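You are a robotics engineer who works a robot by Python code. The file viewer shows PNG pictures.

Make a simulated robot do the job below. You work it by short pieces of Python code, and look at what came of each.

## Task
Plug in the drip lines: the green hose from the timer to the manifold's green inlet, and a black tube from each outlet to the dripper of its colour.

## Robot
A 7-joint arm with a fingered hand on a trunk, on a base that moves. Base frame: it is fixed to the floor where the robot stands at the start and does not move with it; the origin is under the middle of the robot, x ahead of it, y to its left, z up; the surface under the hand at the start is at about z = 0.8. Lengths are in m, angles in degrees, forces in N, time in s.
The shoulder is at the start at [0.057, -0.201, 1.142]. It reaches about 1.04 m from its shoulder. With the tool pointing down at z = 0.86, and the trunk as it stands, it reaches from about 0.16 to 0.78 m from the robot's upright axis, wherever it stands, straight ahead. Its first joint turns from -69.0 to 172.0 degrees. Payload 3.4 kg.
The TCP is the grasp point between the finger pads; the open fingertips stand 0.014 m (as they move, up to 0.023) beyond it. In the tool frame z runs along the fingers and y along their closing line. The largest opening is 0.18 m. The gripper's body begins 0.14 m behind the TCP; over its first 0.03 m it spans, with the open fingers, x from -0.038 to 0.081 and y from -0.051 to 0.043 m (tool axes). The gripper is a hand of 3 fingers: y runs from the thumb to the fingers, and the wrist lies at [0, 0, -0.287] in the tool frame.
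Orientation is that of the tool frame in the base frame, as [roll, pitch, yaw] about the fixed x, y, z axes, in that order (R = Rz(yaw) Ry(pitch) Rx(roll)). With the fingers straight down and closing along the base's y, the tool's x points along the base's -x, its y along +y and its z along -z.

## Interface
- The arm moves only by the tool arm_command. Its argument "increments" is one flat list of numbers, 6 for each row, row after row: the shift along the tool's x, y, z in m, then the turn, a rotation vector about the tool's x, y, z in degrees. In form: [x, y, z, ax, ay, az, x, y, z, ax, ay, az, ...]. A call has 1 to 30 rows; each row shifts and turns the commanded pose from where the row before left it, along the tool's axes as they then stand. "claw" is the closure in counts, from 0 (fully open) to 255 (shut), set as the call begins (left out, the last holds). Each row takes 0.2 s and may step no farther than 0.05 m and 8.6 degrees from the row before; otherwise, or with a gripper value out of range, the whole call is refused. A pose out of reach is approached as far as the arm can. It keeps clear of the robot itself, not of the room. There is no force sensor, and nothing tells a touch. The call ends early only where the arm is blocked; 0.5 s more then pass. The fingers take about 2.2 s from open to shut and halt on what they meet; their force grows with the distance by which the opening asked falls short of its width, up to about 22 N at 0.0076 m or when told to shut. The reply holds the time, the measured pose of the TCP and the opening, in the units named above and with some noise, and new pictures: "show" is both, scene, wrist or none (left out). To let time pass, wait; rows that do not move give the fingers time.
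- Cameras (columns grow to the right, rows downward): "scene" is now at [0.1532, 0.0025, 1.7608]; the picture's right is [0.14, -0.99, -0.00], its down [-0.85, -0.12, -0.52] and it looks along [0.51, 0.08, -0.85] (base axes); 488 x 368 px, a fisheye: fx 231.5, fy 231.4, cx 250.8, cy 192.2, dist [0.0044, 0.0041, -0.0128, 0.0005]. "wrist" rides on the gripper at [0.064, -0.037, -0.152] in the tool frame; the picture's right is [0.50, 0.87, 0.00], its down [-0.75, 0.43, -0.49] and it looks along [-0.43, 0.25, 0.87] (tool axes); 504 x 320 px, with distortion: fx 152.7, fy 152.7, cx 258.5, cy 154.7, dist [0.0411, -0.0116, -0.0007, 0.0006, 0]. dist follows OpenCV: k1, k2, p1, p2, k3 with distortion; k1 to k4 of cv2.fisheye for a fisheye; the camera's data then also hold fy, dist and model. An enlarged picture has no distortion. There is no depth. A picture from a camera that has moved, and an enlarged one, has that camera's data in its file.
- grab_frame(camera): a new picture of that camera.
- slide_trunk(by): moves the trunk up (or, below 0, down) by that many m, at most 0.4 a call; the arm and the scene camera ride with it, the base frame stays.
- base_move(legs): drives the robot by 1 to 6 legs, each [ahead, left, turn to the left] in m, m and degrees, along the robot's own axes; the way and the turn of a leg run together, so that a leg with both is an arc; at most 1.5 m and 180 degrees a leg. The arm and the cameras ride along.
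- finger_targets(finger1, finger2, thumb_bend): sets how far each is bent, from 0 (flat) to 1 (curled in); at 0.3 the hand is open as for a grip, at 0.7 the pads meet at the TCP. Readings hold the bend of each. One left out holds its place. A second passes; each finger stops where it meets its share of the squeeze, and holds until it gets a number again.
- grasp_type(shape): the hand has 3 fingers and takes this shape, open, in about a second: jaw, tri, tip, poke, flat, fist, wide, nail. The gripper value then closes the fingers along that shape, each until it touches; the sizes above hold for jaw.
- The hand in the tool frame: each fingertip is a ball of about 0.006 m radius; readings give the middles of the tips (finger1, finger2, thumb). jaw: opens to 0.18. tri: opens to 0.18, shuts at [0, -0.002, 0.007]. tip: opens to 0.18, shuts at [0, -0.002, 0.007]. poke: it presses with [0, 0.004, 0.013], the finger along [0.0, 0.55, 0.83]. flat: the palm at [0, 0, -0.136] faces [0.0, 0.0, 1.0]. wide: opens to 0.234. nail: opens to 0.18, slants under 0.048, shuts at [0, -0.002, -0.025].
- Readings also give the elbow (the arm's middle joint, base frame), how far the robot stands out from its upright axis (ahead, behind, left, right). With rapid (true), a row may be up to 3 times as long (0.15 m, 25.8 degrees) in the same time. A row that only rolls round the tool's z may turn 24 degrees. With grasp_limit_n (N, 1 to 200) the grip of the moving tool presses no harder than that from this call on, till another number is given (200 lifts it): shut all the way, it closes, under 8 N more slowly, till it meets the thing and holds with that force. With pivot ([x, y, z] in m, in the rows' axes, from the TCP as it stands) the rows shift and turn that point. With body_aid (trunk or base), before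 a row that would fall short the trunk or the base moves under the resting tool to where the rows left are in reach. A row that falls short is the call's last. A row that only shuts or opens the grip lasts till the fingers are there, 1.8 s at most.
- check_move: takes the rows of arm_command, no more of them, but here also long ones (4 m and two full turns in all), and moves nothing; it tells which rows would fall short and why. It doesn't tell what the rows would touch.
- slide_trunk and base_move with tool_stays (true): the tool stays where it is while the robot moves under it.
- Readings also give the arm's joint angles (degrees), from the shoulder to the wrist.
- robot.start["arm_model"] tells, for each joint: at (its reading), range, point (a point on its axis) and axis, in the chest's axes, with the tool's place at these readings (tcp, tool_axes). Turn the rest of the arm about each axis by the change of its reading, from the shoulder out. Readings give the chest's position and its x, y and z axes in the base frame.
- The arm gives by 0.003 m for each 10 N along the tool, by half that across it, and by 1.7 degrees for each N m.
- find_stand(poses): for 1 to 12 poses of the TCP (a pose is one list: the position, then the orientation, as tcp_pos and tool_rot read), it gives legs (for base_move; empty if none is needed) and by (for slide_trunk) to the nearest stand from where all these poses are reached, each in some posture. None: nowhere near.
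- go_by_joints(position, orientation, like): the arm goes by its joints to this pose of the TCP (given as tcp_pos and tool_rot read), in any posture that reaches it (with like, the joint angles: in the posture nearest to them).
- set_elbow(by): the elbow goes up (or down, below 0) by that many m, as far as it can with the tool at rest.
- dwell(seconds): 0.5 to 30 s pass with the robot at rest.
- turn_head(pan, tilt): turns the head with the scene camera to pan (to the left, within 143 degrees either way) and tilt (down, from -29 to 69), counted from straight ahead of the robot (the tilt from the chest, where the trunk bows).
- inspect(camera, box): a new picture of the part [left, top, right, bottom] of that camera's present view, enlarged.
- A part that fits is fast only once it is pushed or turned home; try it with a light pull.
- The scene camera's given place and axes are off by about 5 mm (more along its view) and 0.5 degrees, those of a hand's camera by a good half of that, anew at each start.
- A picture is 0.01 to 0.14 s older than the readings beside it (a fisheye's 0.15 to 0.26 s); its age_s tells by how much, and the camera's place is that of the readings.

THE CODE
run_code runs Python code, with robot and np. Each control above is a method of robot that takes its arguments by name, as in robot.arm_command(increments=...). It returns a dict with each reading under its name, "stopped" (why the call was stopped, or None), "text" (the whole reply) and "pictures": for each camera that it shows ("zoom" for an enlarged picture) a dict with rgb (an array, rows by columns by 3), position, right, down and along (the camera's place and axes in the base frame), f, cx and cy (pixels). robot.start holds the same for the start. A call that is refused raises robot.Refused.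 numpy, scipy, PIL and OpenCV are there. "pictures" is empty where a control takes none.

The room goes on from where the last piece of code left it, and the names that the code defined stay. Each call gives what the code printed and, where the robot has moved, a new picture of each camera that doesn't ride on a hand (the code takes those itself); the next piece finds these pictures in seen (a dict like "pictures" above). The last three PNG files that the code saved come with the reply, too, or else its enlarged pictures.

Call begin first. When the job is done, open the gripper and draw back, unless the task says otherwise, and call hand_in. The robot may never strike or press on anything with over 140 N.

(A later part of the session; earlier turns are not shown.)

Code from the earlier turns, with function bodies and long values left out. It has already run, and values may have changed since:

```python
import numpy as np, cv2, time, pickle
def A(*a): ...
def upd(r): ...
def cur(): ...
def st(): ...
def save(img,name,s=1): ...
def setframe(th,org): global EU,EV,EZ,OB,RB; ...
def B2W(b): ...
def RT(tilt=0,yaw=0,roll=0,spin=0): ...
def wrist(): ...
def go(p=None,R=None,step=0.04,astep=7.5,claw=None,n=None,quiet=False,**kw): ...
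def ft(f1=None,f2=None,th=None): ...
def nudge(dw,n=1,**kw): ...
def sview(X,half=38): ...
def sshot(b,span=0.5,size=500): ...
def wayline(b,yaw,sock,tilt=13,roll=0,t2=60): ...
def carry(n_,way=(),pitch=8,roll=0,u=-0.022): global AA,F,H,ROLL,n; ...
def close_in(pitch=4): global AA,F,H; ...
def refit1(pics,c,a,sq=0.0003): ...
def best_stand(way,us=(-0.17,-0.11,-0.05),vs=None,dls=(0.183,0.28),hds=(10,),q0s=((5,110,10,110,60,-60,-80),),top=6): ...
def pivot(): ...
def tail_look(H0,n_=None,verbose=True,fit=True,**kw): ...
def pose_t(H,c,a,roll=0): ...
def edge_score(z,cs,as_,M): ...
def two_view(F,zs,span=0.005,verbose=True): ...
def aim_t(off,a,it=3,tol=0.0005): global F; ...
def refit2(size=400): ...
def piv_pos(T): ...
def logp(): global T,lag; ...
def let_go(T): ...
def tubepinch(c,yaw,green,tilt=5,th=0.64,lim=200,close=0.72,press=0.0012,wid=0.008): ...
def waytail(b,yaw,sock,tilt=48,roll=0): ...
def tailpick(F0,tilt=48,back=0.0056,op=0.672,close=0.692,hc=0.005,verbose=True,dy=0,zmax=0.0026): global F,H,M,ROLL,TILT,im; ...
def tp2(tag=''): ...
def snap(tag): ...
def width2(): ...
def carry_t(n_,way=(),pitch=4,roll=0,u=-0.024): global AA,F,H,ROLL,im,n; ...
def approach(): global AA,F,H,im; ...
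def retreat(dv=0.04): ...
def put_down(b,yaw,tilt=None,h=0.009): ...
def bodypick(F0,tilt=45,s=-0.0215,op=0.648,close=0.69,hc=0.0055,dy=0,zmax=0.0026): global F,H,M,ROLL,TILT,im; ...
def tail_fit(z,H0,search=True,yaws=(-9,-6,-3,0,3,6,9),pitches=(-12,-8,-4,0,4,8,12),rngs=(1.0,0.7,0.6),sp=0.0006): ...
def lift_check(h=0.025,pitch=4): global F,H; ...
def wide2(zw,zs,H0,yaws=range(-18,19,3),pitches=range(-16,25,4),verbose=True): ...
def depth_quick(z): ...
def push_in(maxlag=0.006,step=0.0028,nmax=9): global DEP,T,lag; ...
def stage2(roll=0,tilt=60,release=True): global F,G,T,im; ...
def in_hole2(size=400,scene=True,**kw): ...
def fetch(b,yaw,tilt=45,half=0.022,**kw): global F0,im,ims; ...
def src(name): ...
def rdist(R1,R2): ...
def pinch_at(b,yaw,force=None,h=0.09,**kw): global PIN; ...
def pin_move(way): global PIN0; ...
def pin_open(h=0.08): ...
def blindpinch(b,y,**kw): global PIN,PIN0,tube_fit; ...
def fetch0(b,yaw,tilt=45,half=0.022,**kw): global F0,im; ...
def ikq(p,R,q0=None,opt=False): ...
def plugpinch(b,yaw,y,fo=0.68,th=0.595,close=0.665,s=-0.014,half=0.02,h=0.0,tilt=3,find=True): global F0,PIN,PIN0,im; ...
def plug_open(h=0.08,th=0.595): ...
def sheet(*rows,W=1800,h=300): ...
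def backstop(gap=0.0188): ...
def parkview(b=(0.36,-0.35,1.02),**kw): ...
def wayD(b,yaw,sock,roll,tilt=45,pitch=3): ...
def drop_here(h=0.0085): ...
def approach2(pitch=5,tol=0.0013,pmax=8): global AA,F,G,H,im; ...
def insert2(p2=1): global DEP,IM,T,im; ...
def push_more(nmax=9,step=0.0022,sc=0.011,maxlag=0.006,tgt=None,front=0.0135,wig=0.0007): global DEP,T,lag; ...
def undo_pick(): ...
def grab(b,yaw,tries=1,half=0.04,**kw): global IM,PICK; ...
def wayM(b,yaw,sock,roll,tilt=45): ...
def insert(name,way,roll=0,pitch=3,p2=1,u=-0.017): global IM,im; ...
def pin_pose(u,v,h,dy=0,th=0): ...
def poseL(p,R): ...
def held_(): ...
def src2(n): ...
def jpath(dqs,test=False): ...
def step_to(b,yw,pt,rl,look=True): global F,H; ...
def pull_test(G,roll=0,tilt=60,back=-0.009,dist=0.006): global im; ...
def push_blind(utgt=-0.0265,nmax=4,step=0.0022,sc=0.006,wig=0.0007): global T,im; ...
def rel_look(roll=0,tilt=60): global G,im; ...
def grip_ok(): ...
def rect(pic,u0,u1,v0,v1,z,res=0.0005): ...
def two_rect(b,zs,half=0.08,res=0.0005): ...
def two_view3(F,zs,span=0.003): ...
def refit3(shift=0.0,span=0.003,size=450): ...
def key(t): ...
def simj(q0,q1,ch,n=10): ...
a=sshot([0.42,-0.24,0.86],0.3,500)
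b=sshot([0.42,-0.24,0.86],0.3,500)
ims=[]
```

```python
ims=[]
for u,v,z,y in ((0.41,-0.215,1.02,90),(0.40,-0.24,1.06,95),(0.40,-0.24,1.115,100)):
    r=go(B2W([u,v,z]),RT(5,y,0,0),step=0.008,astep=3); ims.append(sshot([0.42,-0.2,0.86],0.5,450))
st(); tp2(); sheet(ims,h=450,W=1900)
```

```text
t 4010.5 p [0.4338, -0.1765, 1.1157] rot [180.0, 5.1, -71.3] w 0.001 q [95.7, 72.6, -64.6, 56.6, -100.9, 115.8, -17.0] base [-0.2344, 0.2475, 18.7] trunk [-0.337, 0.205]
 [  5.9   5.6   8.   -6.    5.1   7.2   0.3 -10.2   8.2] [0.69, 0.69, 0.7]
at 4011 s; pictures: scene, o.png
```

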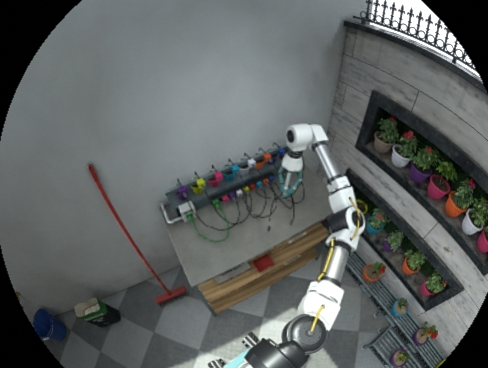

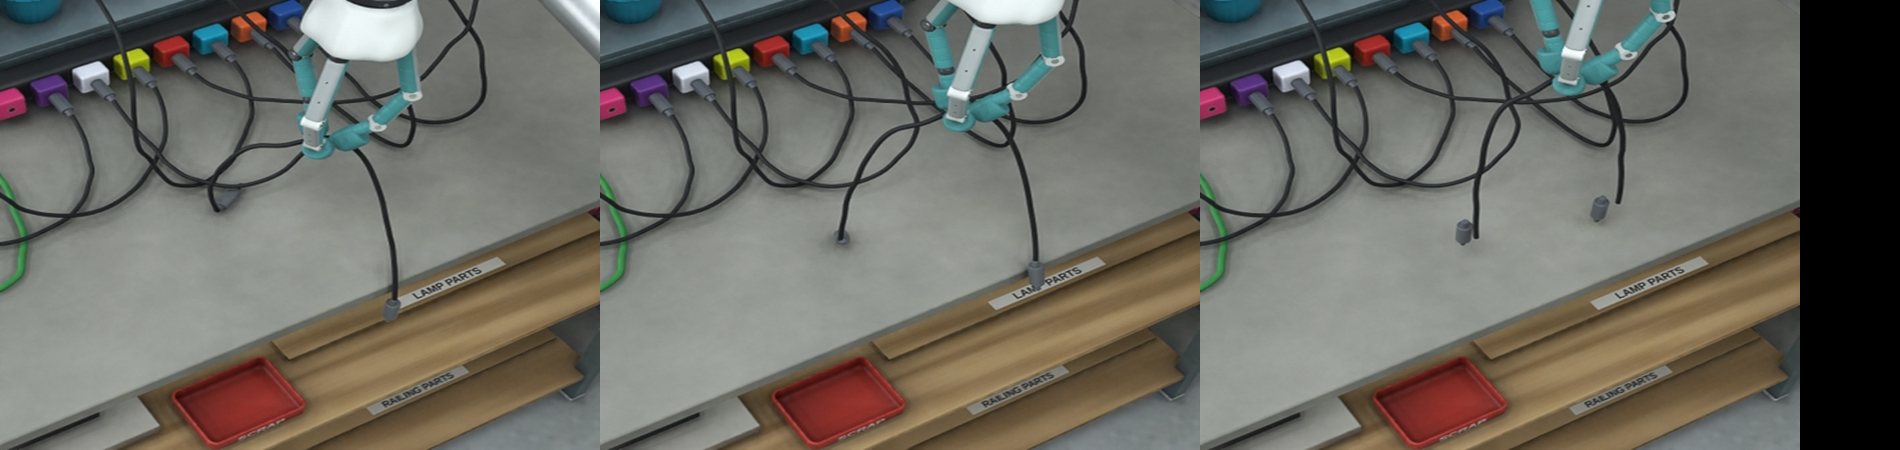

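```python
r=go(B2W([0.43,-0.07,1.11]),RT(5,120,0,0),step=0.008,astep=3); upd(robot.dwell(seconds=2))
ims=[]
for u,v,z,y in ((0.43,-0.07,1.06,120),(0.435,-0.07,1.02,120),(0.44,-0.07,0.985,120)):
    r=go(B2W([u,v,z]),RT(5,y,0,0),step=0.008,astep=3); ims.append(sshot([0.42,-0.08,0.86],0.5,450))
st(); tp2(); sheet(ims,h=450,W=1900)
```

```text
t 4026.8 p [0.4475, 0.0001, 0.9851] rot [-179.7, 5.2, -50.8] w 0.0007 q [86.6, 65.3, -73.8, 71.4, -91.1, 100.2, -14.2] base [-0.2345, 0.2475, 18.7] trunk [-0.336, 0.206]
 [  6.8   5.2   8.2  -6.2   5.7   8.2   0.3 -10.2   8.2] [0.69, 0.69, 0.7]
at 4027 s; pictures: scene, o.png
```

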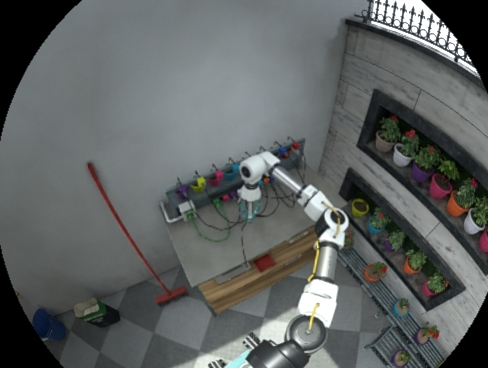

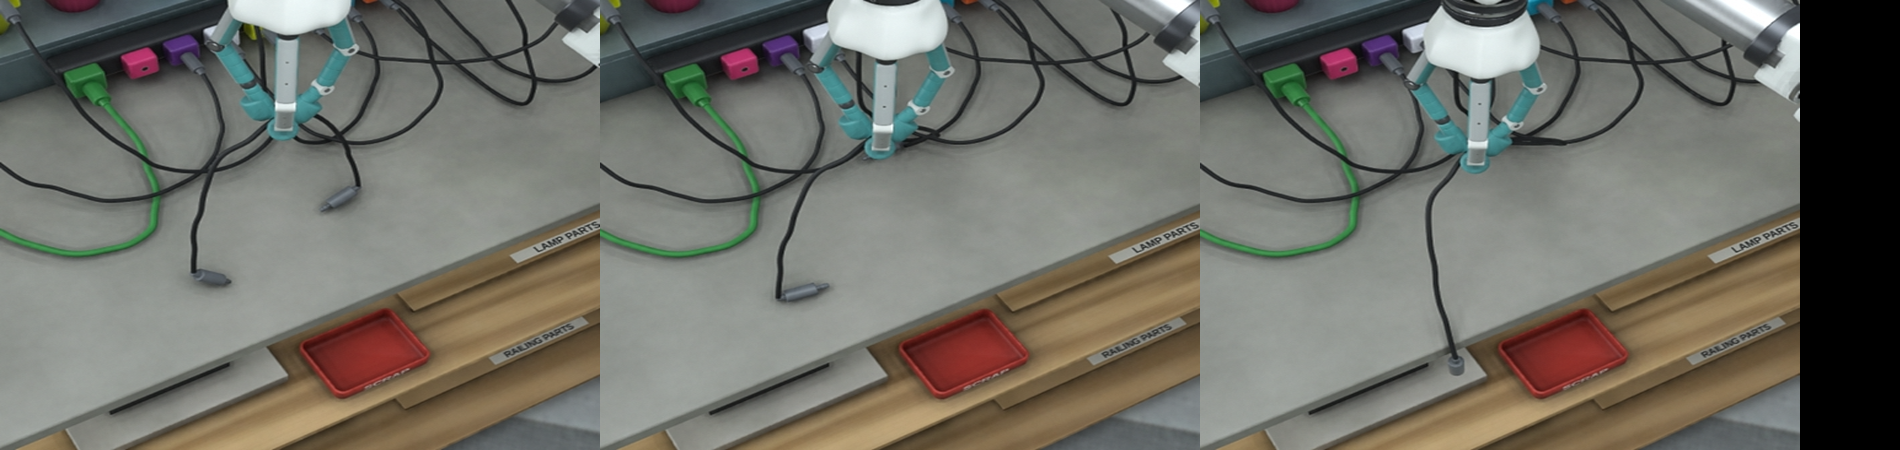

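```python
ims=[]
for u,v,z,y in ((0.41,-0.06,1.02,118),(0.395,-0.05,1.06,112),(0.395,-0.06,1.115,104)):
    r=go(B2W([u,v,z]),RT(5,y,0,0),step=0.008,astep=3); ims.append(sshot([0.42,-0.08,0.86],0.5,450))
st(); tp2(); sheet(ims,h=450,W=1900)
```

```text
t 4036.8 p [0.4005, 0.0026, 1.1162] rot [180.0, 5.1, -67.1] w 0.0008 q [96.7, 67.1, -68.0, 77.9, -89.0, 114.7, 8.3] base [-0.2345, 0.2475, 18.7] trunk [-0.336, 0.206]
 [  5.5   5.1   7.   -6.2   5.7   8.2   0.3 -10.2   8.2] [0.69, 0.69, 0.7]
at 4037 s; pictures: scene, o.png
```

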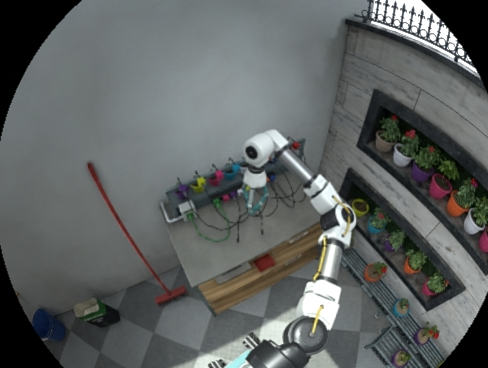

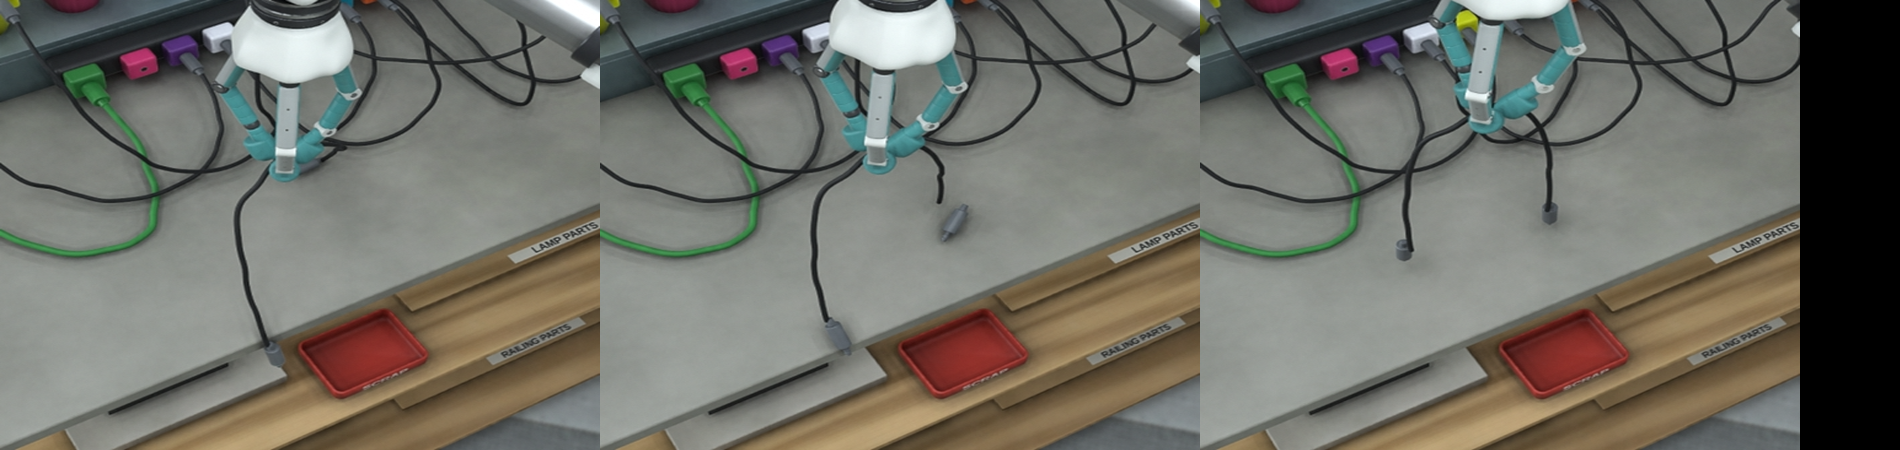

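```python
r=go(B2W([0.368,-0.06,1.11]),RT(5,104,0,0),step=0.005,astep=3); upd(robot.dwell(seconds=4))
ims=[]
for u,v,z,y in ((0.375,-0.06,1.09,104),(0.42,-0.06,1.07,104),(0.465,-0.06,1.05,104),(0.45,-0.06,1.02,104)):
    r=go(B2W([u,v,z]),RT(5,y,0,0),step=0.008,astep=3)
    if z<1.08: ims.append(sshot([0.42,-0.08,0.86],0.5,450))
st(); tp2(); sheet(ims,h=450,W=1900)
```

```text
t 4052.9 p [0.4543, 0.0101, 1.0186] rot [179.7, 5.3, -67.1] w 0.0008 q [88.5, 63.5, -71.3, 70.0, -91.9, 103.4, 2.5] base [-0.2345, 0.2475, 18.7] trunk [-0.336, 0.206]
 [  5.5   5.1   7.   -6.2   5.7   8.2   0.3 -10.2   8.2] [0.69, 0.69, 0.7]
at 4053 s; pictures: scene, o.png
```

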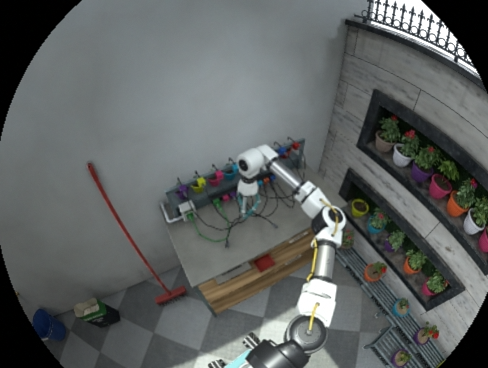

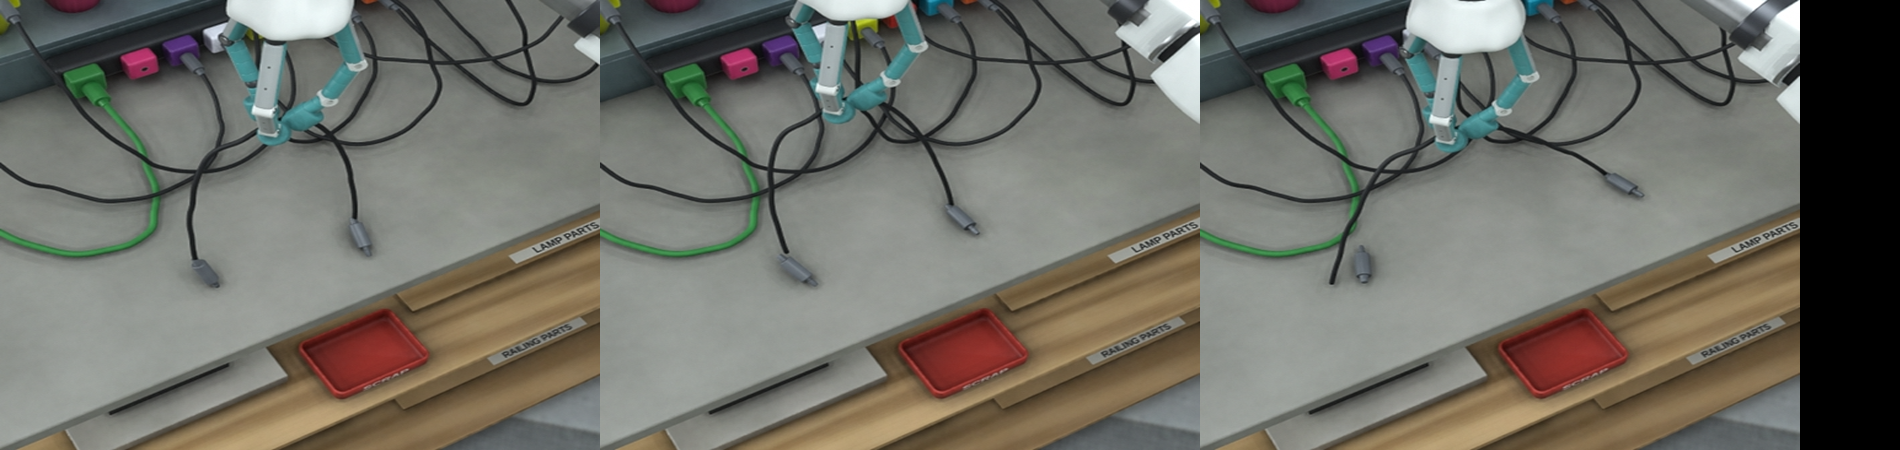

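```python
upd(robot.dwell(seconds=1)); ims=[sshot([0.42,-0.08,0.84],0.6,600)]
sheet(ims,h=600,W=1000)
```

```text
at 4055 s; pictures: scene, o.png
```

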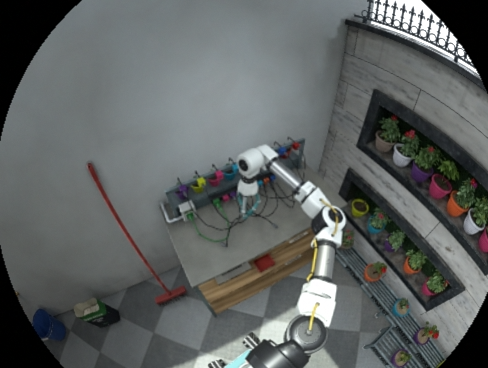

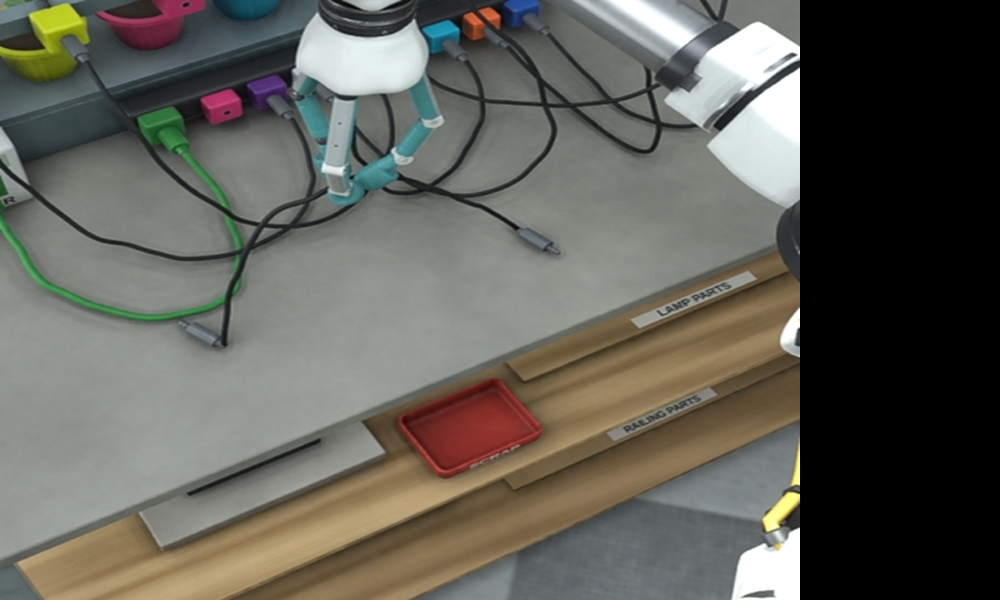

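```python
ims=[]
for u,v,z,y in ((0.44,-0.07,0.985,104),(0.435,-0.08,0.95,104)):
    r=go(B2W([u,v,z]),RT(5,y,0,0),step=0.006,astep=3); upd(robot.dwell(seconds=0.5)); ims.append(sshot([0.42,-0.08,0.84],0.6,600))
st(); tp2(); sheet(ims,h=600,W=1900)
```

```text
t 4060.1 p [0.4441, -0.0114, 0.9499] rot [-179.9, 5.0, -67.1] w 0.0008 q [81.1, 67.9, -72.1, 73.8, -91.5, 95.4, 1.3] base [-0.2345, 0.2475, 18.7] trunk [-0.336, 0.206]
 [ 5.5  5.1  7.  -5.6  6.   7.8 -0.6 -9.9  9. ] [0.69, 0.69, 0.7]
at 4060 s; pictures: scene, o.png
```

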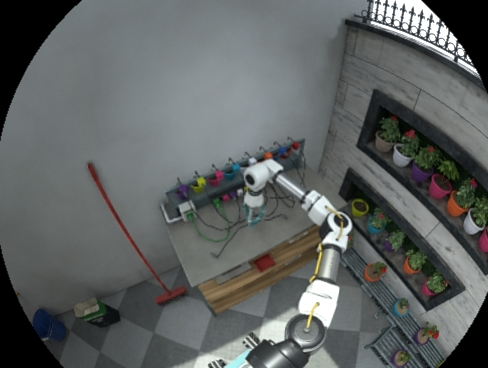

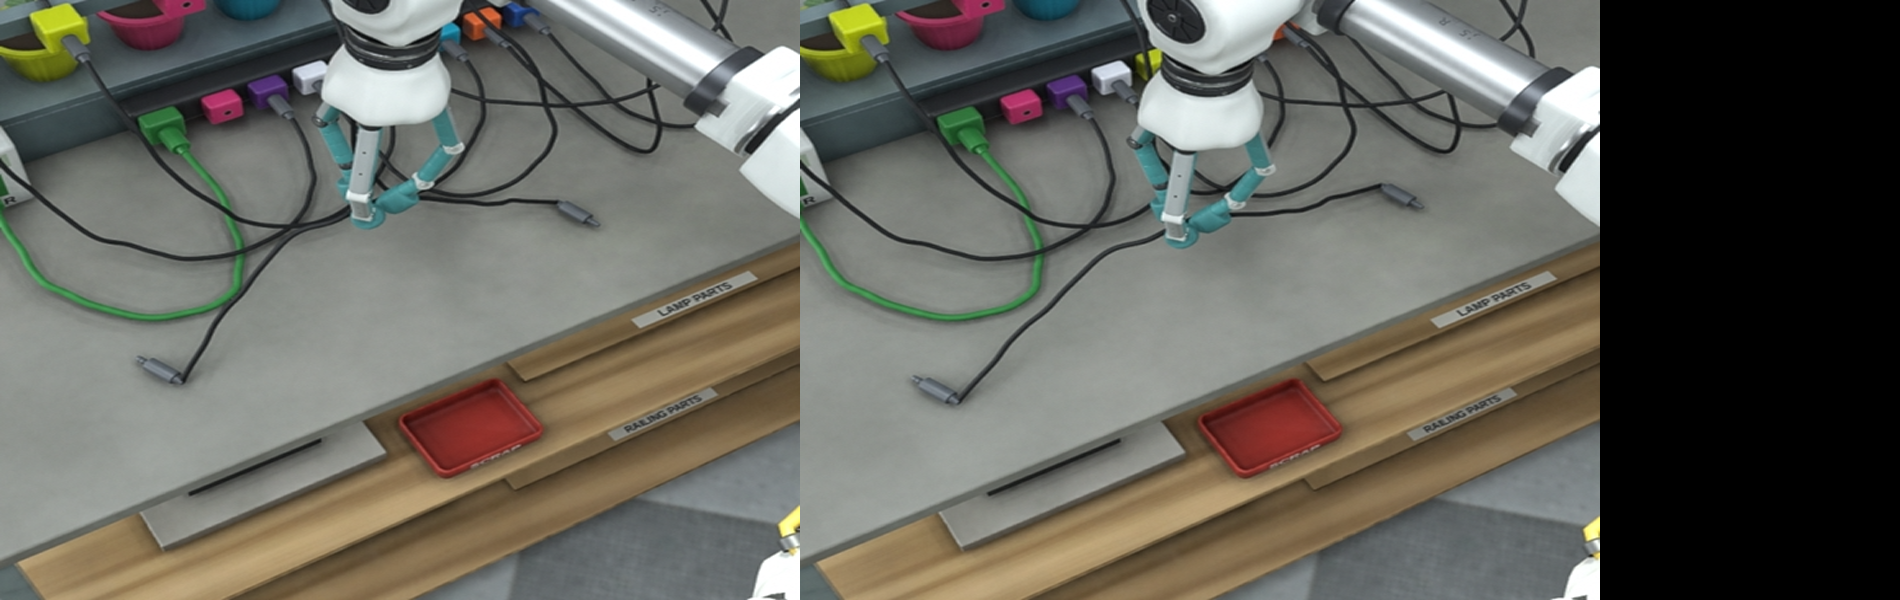

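```python
ims=[]
for u,v,z,y in ((0.435,-0.06,0.90,98),(0.435,-0.035,0.85,95)):
    r=go(B2W([u,v,z]),RT(5,y,0,0),step=0.006,astep=3); upd(robot.dwell(seconds=0.5)); ims.append(sshot([0.42,-0.06,0.84],0.6,600))
st(); tp2(); sheet(ims,h=600,W=1900)
```

```text
t 4065.9 p [0.4357, 0.0316, 0.8475] rot [-179.9, 5.3, -76.1] w 0.0008 q [72.8, 65.1, -75.9, 75.9, -92.2, 82.8, 14.6] base [-0.2345, 0.2475, 18.7] trunk [-0.336, 0.206]
 [ 5.5  5.1  7.  -5.6  6.   7.8 -0.6 -9.9  9. ] [0.69, 0.69, 0.7]
at 4066 s; pictures: scene, o.png
```

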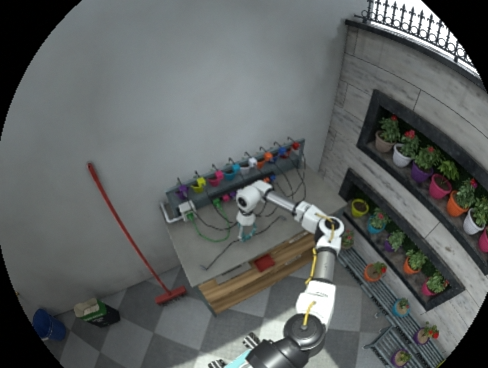

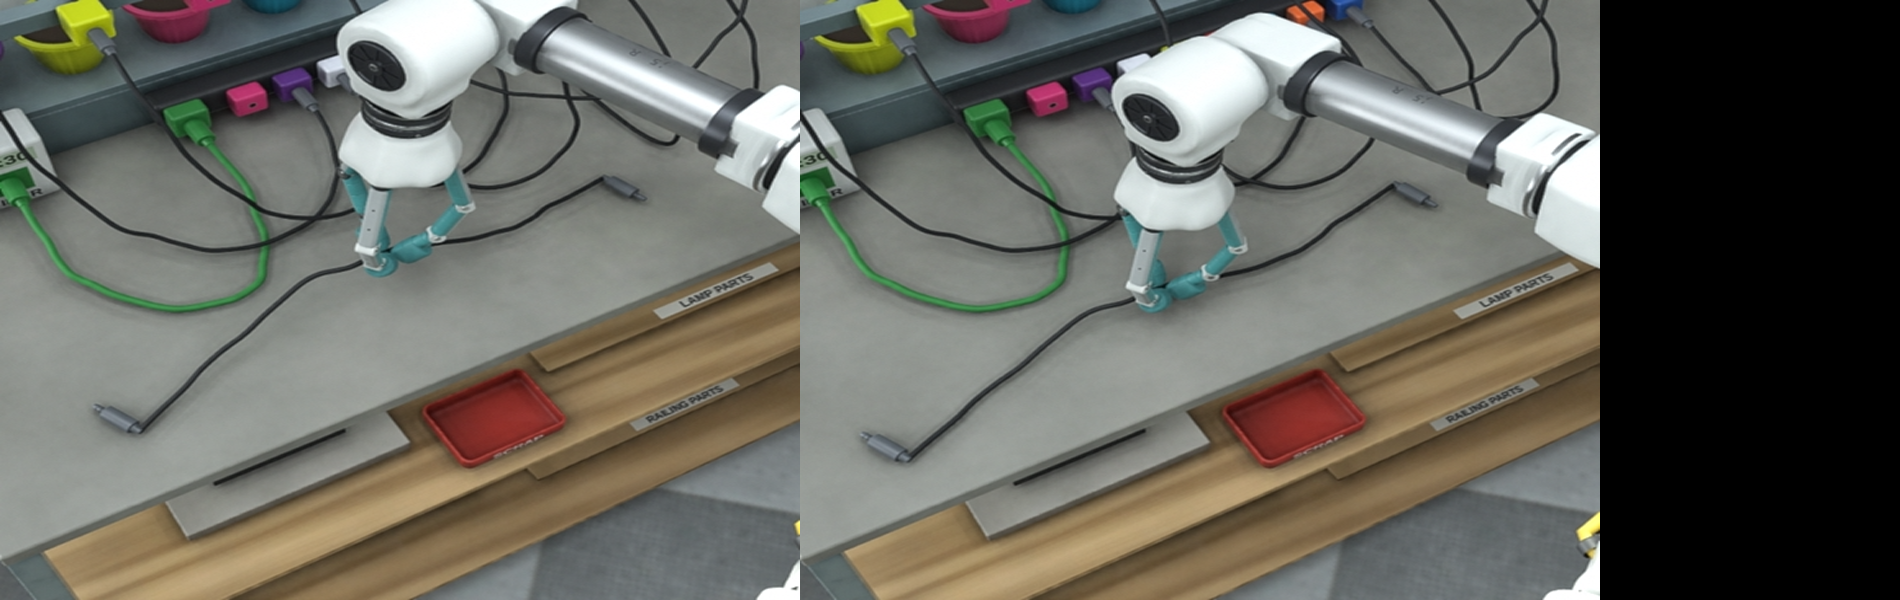

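```python
ims=[]
r=go(B2W([0.44,-0.06,0.835]),RT(5,82,0,0),step=0.006,astep=2)
r=go(B2W([0.44,-0.06,0.8175]),RT(5,82,0,0),step=0.005,astep=2); upd(robot.dwell(seconds=0.5)); ims.append(sshot([0.42,-0.06,0.84],0.6,600))
st(); tp2(); sheet(ims,h=600,W=1900)
```

```text
t 4069.7 p [0.4435, 0.0096, 0.8166] rot [179.9, 5.1, -89.2] w 0.0009 q [69.7, 65.6, -75.9, 73.1, -92.6, 78.7, 24.2] base [-0.2345, 0.2475, 18.7] trunk [-0.336, 0.206]
 [ 5.5  5.1  7.  -5.6  6.   7.8 -0.6 -9.9  9. ] [0.69, 0.69, 0.7]
at 4070 s; pictures: scene, o.png
```

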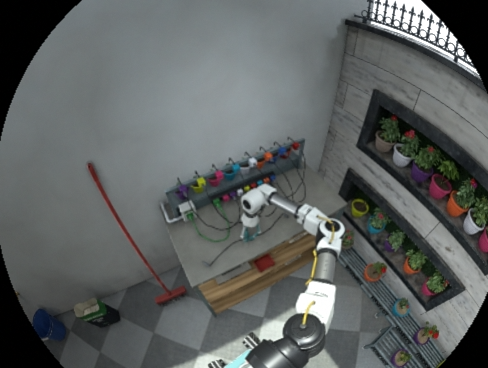

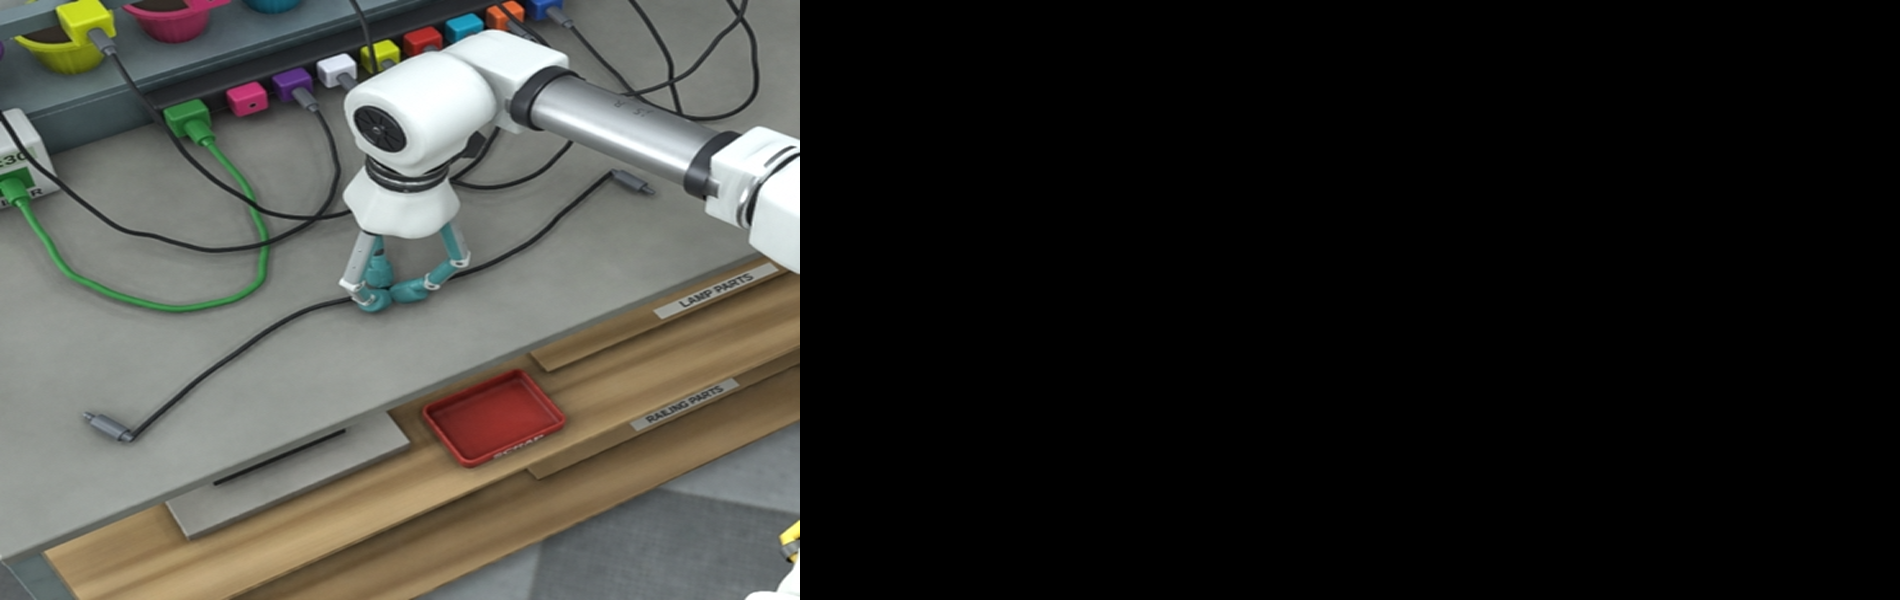

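```python
ft(None,None,0.62); nudge(cur()[1]@A(0,0.003,0)+0.001*EZ); nudge(0.02*EZ,2); nudge(0.12*EZ,3)
r=go(B2W([0.40,-0.2,1.0]),RT(5,90,0,0),step=0.04); st()
w=wrist(); 
z=sview(B2W([0.45,-0.05,0.80]),half=60)
img=rect(z,0.30,0.74,-0.5,0.32,0.806,res=0.0006); save(np.asarray(img),'o.png')
```

```text
t 4074.5 p [0.4258, -0.136, 1.0011] rot [179.7, 4.9, -81.1] w 0.0132 q [85.7, 78.1, -71.2, 70.0, -90.9, 100.7, 1.8] base [-0.2347, 0.2474, 18.7] trunk [-0.336, 0.206]
at 4074 s; pictures: scene, o.png
```

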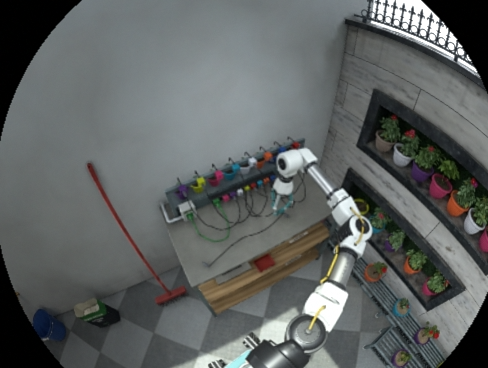

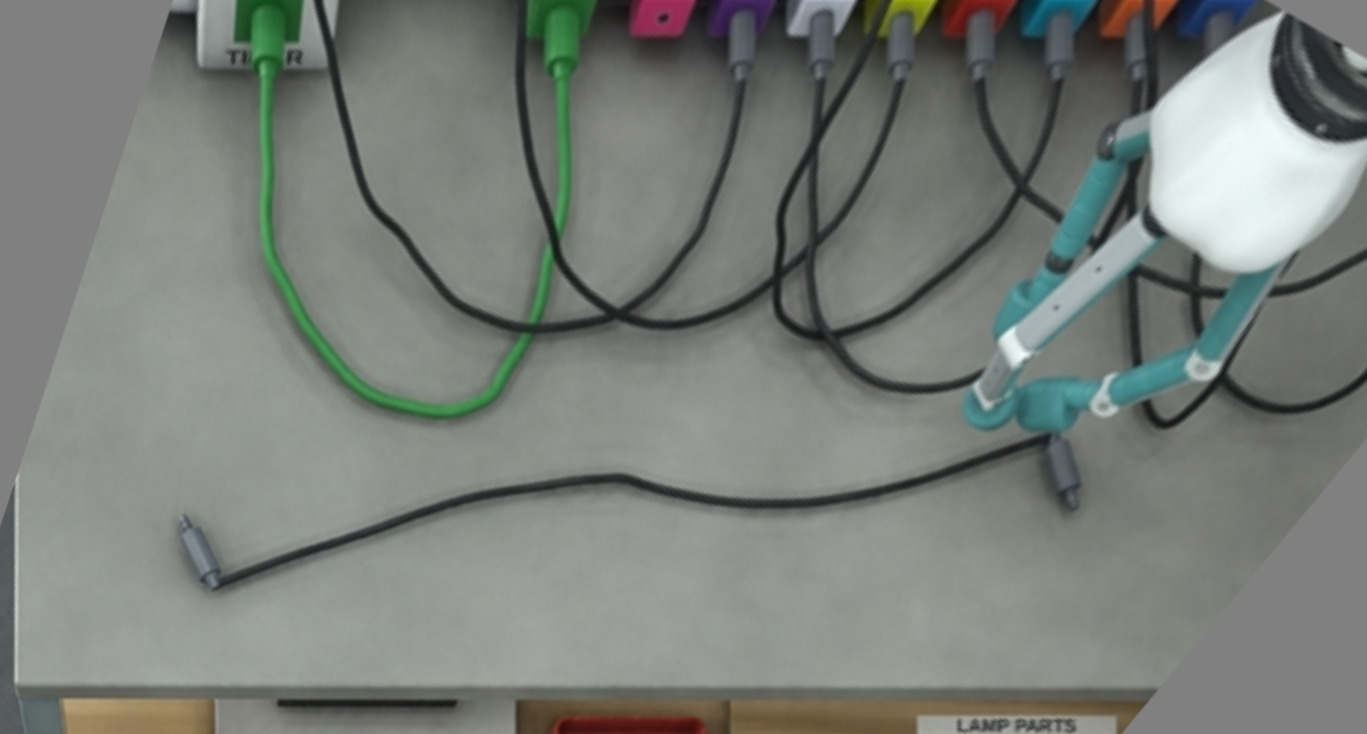

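```python
PIN=pinch_at((0.4385,-0.15),-90,force=90)
st(); print(PIN)
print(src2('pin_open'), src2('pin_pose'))
z=sview(B2W([0.45,-0.15,0.80]),half=50)
img=rect(z,0.30,0.64,-0.45,0.3,0.806,res=0.0006); save(np.asarray(img),'o.png')
```

```text
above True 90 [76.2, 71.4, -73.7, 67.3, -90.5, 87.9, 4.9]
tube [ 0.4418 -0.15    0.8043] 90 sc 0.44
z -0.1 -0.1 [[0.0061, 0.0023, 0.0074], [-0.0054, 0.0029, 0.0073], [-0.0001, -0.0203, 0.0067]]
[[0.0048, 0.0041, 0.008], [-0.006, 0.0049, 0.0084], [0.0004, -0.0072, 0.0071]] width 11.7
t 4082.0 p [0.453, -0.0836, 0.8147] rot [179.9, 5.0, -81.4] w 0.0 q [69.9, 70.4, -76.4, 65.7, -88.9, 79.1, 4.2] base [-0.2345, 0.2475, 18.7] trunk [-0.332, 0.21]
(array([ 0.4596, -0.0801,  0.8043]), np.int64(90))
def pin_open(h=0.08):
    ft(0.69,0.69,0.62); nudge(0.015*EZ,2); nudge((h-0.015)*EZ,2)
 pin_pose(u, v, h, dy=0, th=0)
at 4082 s; pictures: scene, o.png
```

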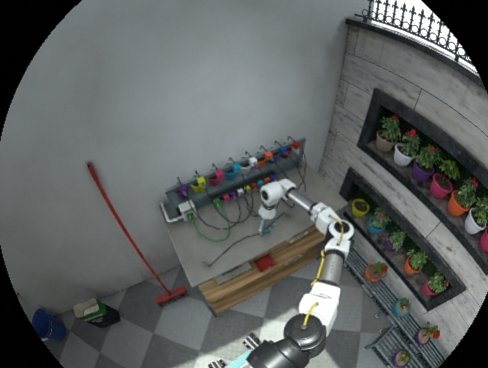

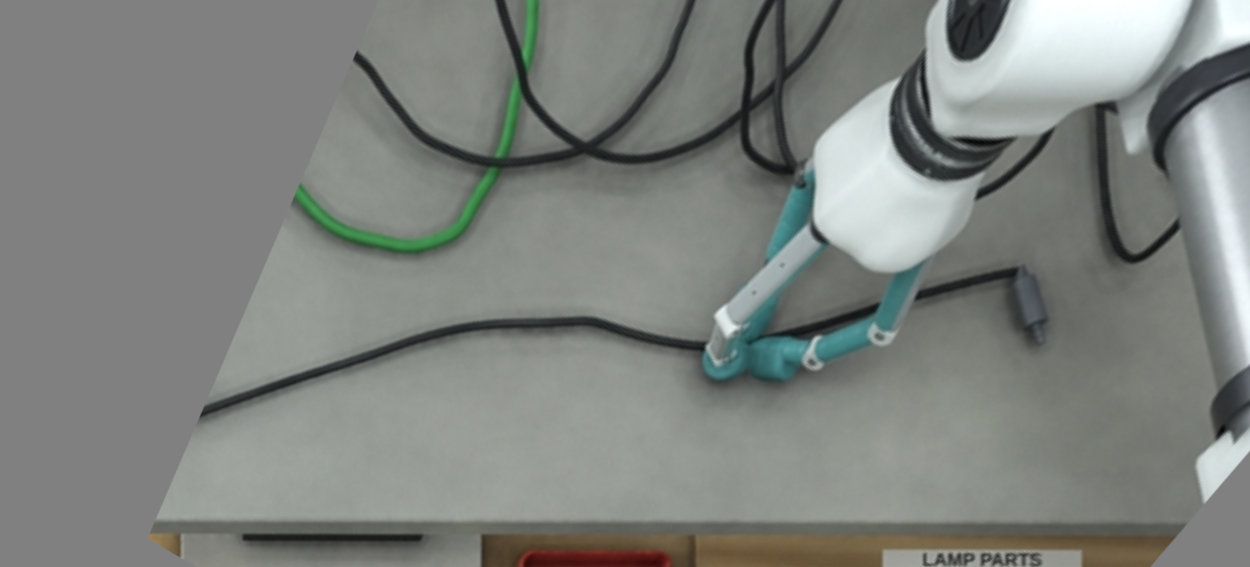

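```python
ims=[]
for u,v,z,y in ((0.425,-0.145,0.83,80),(0.415,-0.13,0.83,70)):
    r=go(B2W([u,v,z]),RT(5,y,0,0),step=0.005,astep=2); upd(robot.dwell(seconds=0.5)); ims.append(sshot([0.42,-0.06,0.84],0.6,600))
st(); tp2(); sheet(ims,h=600,W=1900)
```

```text
t 4086.1 p [0.4289, -0.0619, 0.8287] rot [-180.0, 5.4, -101.1] w 0.0 q [69.3, 74.5, -75.6, 75.8, -89.6, 77.6, 29.9] base [-0.2345, 0.2475, 18.7] trunk [-0.332, 0.21]
 [ 6.   6.1  8.  -5.7  6.6  8.3  0.2 -5.8  7.3] [0.69, 0.69, 0.7]
at 4086 s; pictures: scene, o.png
```

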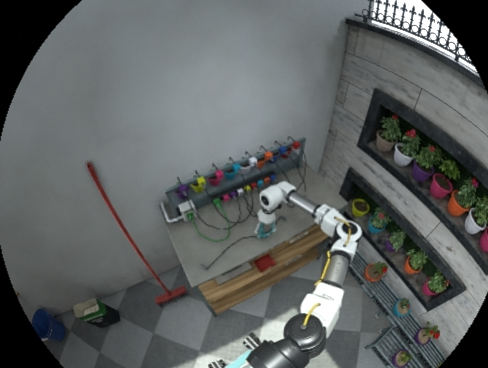

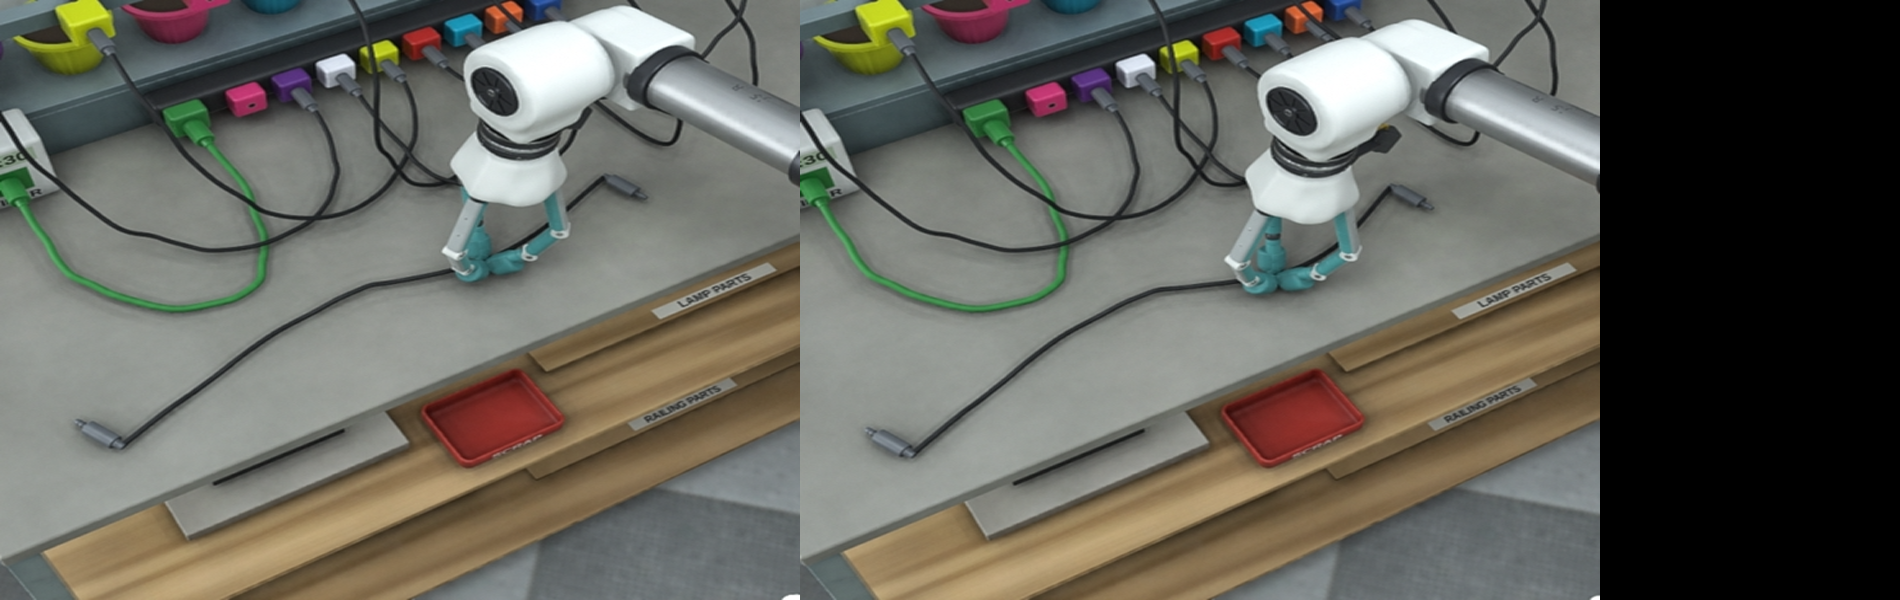

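```python
ims=[]
for u,v,z,y in ((0.42,-0.17,0.91,75),(0.415,-0.21,0.975,78),(0.41,-0.24,1.01,78)):
    r=go(B2W([u,v,z]),RT(5,y,0,0),step=0.008,astep=2); upd(robot.dwell(seconds=0.5)); ims.append(sshot([0.42,-0.12,0.84],0.6,450))
st(); tp2(); sheet(ims,h=450,W=1900)
```

```text
t 4094.6 p [0.4455, -0.1728, 1.0117] rot [180.0, 5.2, -93.1] w 0.0 q [85.4, 76.8, -66.6, 61.9, -94.5, 102.7, 6.6] base [-0.2345, 0.2475, 18.7] trunk [-0.332, 0.21]
 [ 6.   6.1  8.  -5.9  6.4  7.8  0.2 -5.8  7.3] [0.69, 0.69, 0.7]
at 4095 s; pictures: scene, o.png
```

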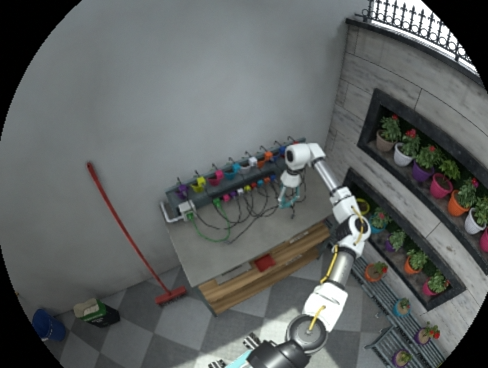

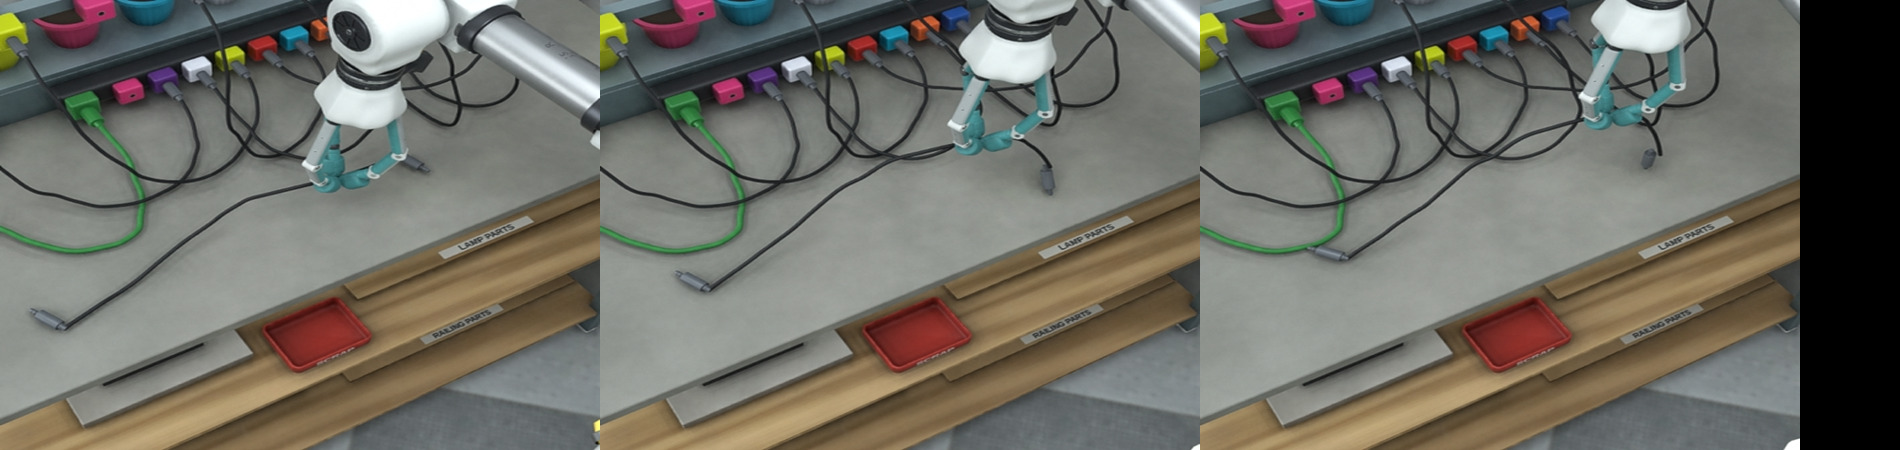

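```python
r=go(B2W([0.392,-0.265,1.0]),RT(5,78,0,0),step=0.005,astep=2); upd(robot.dwell(seconds=2))
ims=[]
for u,v,z,y in ((0.392,-0.245,0.975,78),(0.392,-0.215,0.945,78),(0.392,-0.19,0.91,78)):
    r=go(B2W([u,v,z]),RT(5,y,0,0),step=0.006,astep=2); upd(robot.dwell(seconds=0.5)); ims.append(sshot([0.42,-0.12,0.84],0.6,450))
st(); tp2(); sheet(ims,h=450,W=1900)
```

```text
t 4109.9 p [0.4159, -0.1286, 0.9082] rot [-179.8, 5.1, -93.0] w 0.0 q [74.6, 81.0, -72.8, 75.2, -88.1, 86.9, 15.5] base [-0.2345, 0.2475, 18.7] trunk [-0.332, 0.21]
 [ 6.   6.1  8.  -6.   7.   7.7 -0.1 -6.9  6.8] [0.69, 0.69, 0.7]
at 4110 s; pictures: scene, o.png
```

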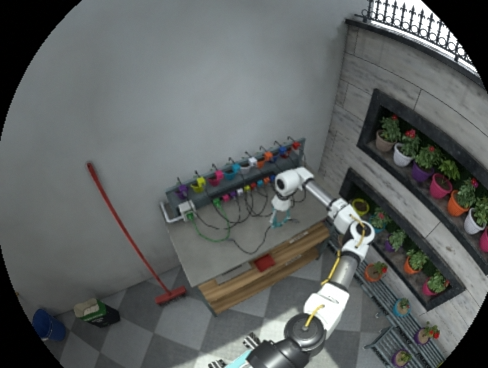

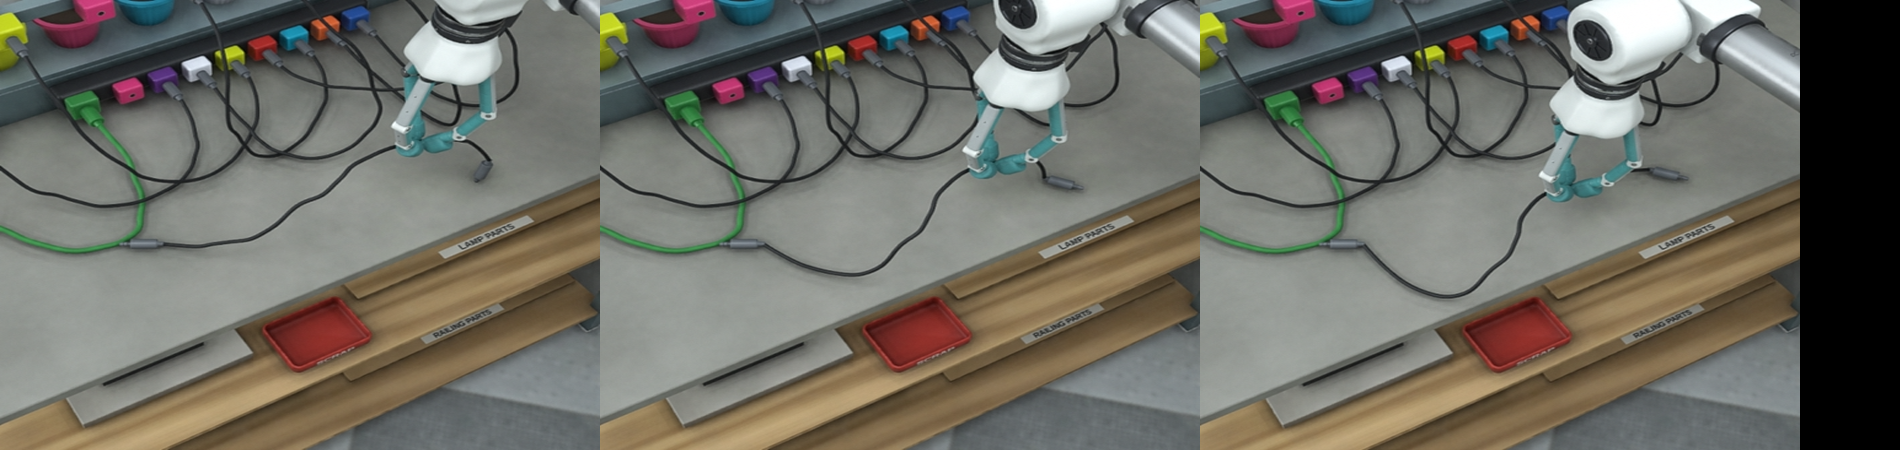

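```python
ims=[]
for u,v,z,y in ((0.395,-0.185,0.865,72),(0.40,-0.185,0.82,70)):
    r=go(B2W([u,v,z]),RT(5,y,0,0),step=0.006,astep=2); upd(robot.dwell(seconds=0.5)); ims.append(sshot([0.42,-0.16,0.84],0.55,600))
st(); tp2(); sheet(ims,h=600,W=1900)
```

```text
t 4115.0 p [0.4227, -0.1209, 0.8197] rot [179.9, 5.2, -101.0] w 0.0 q [66.3, 78.2, -75.4, 72.4, -87.1, 75.4, 22.6] base [-0.2345, 0.2475, 18.7] trunk [-0.332, 0.21]
 [ 6.3  4.8  8.1 -6.   7.   7.7 -0.1 -6.9  6.8] [0.69, 0.69, 0.7]
at 4115 s; pictures: scene, o.png
```

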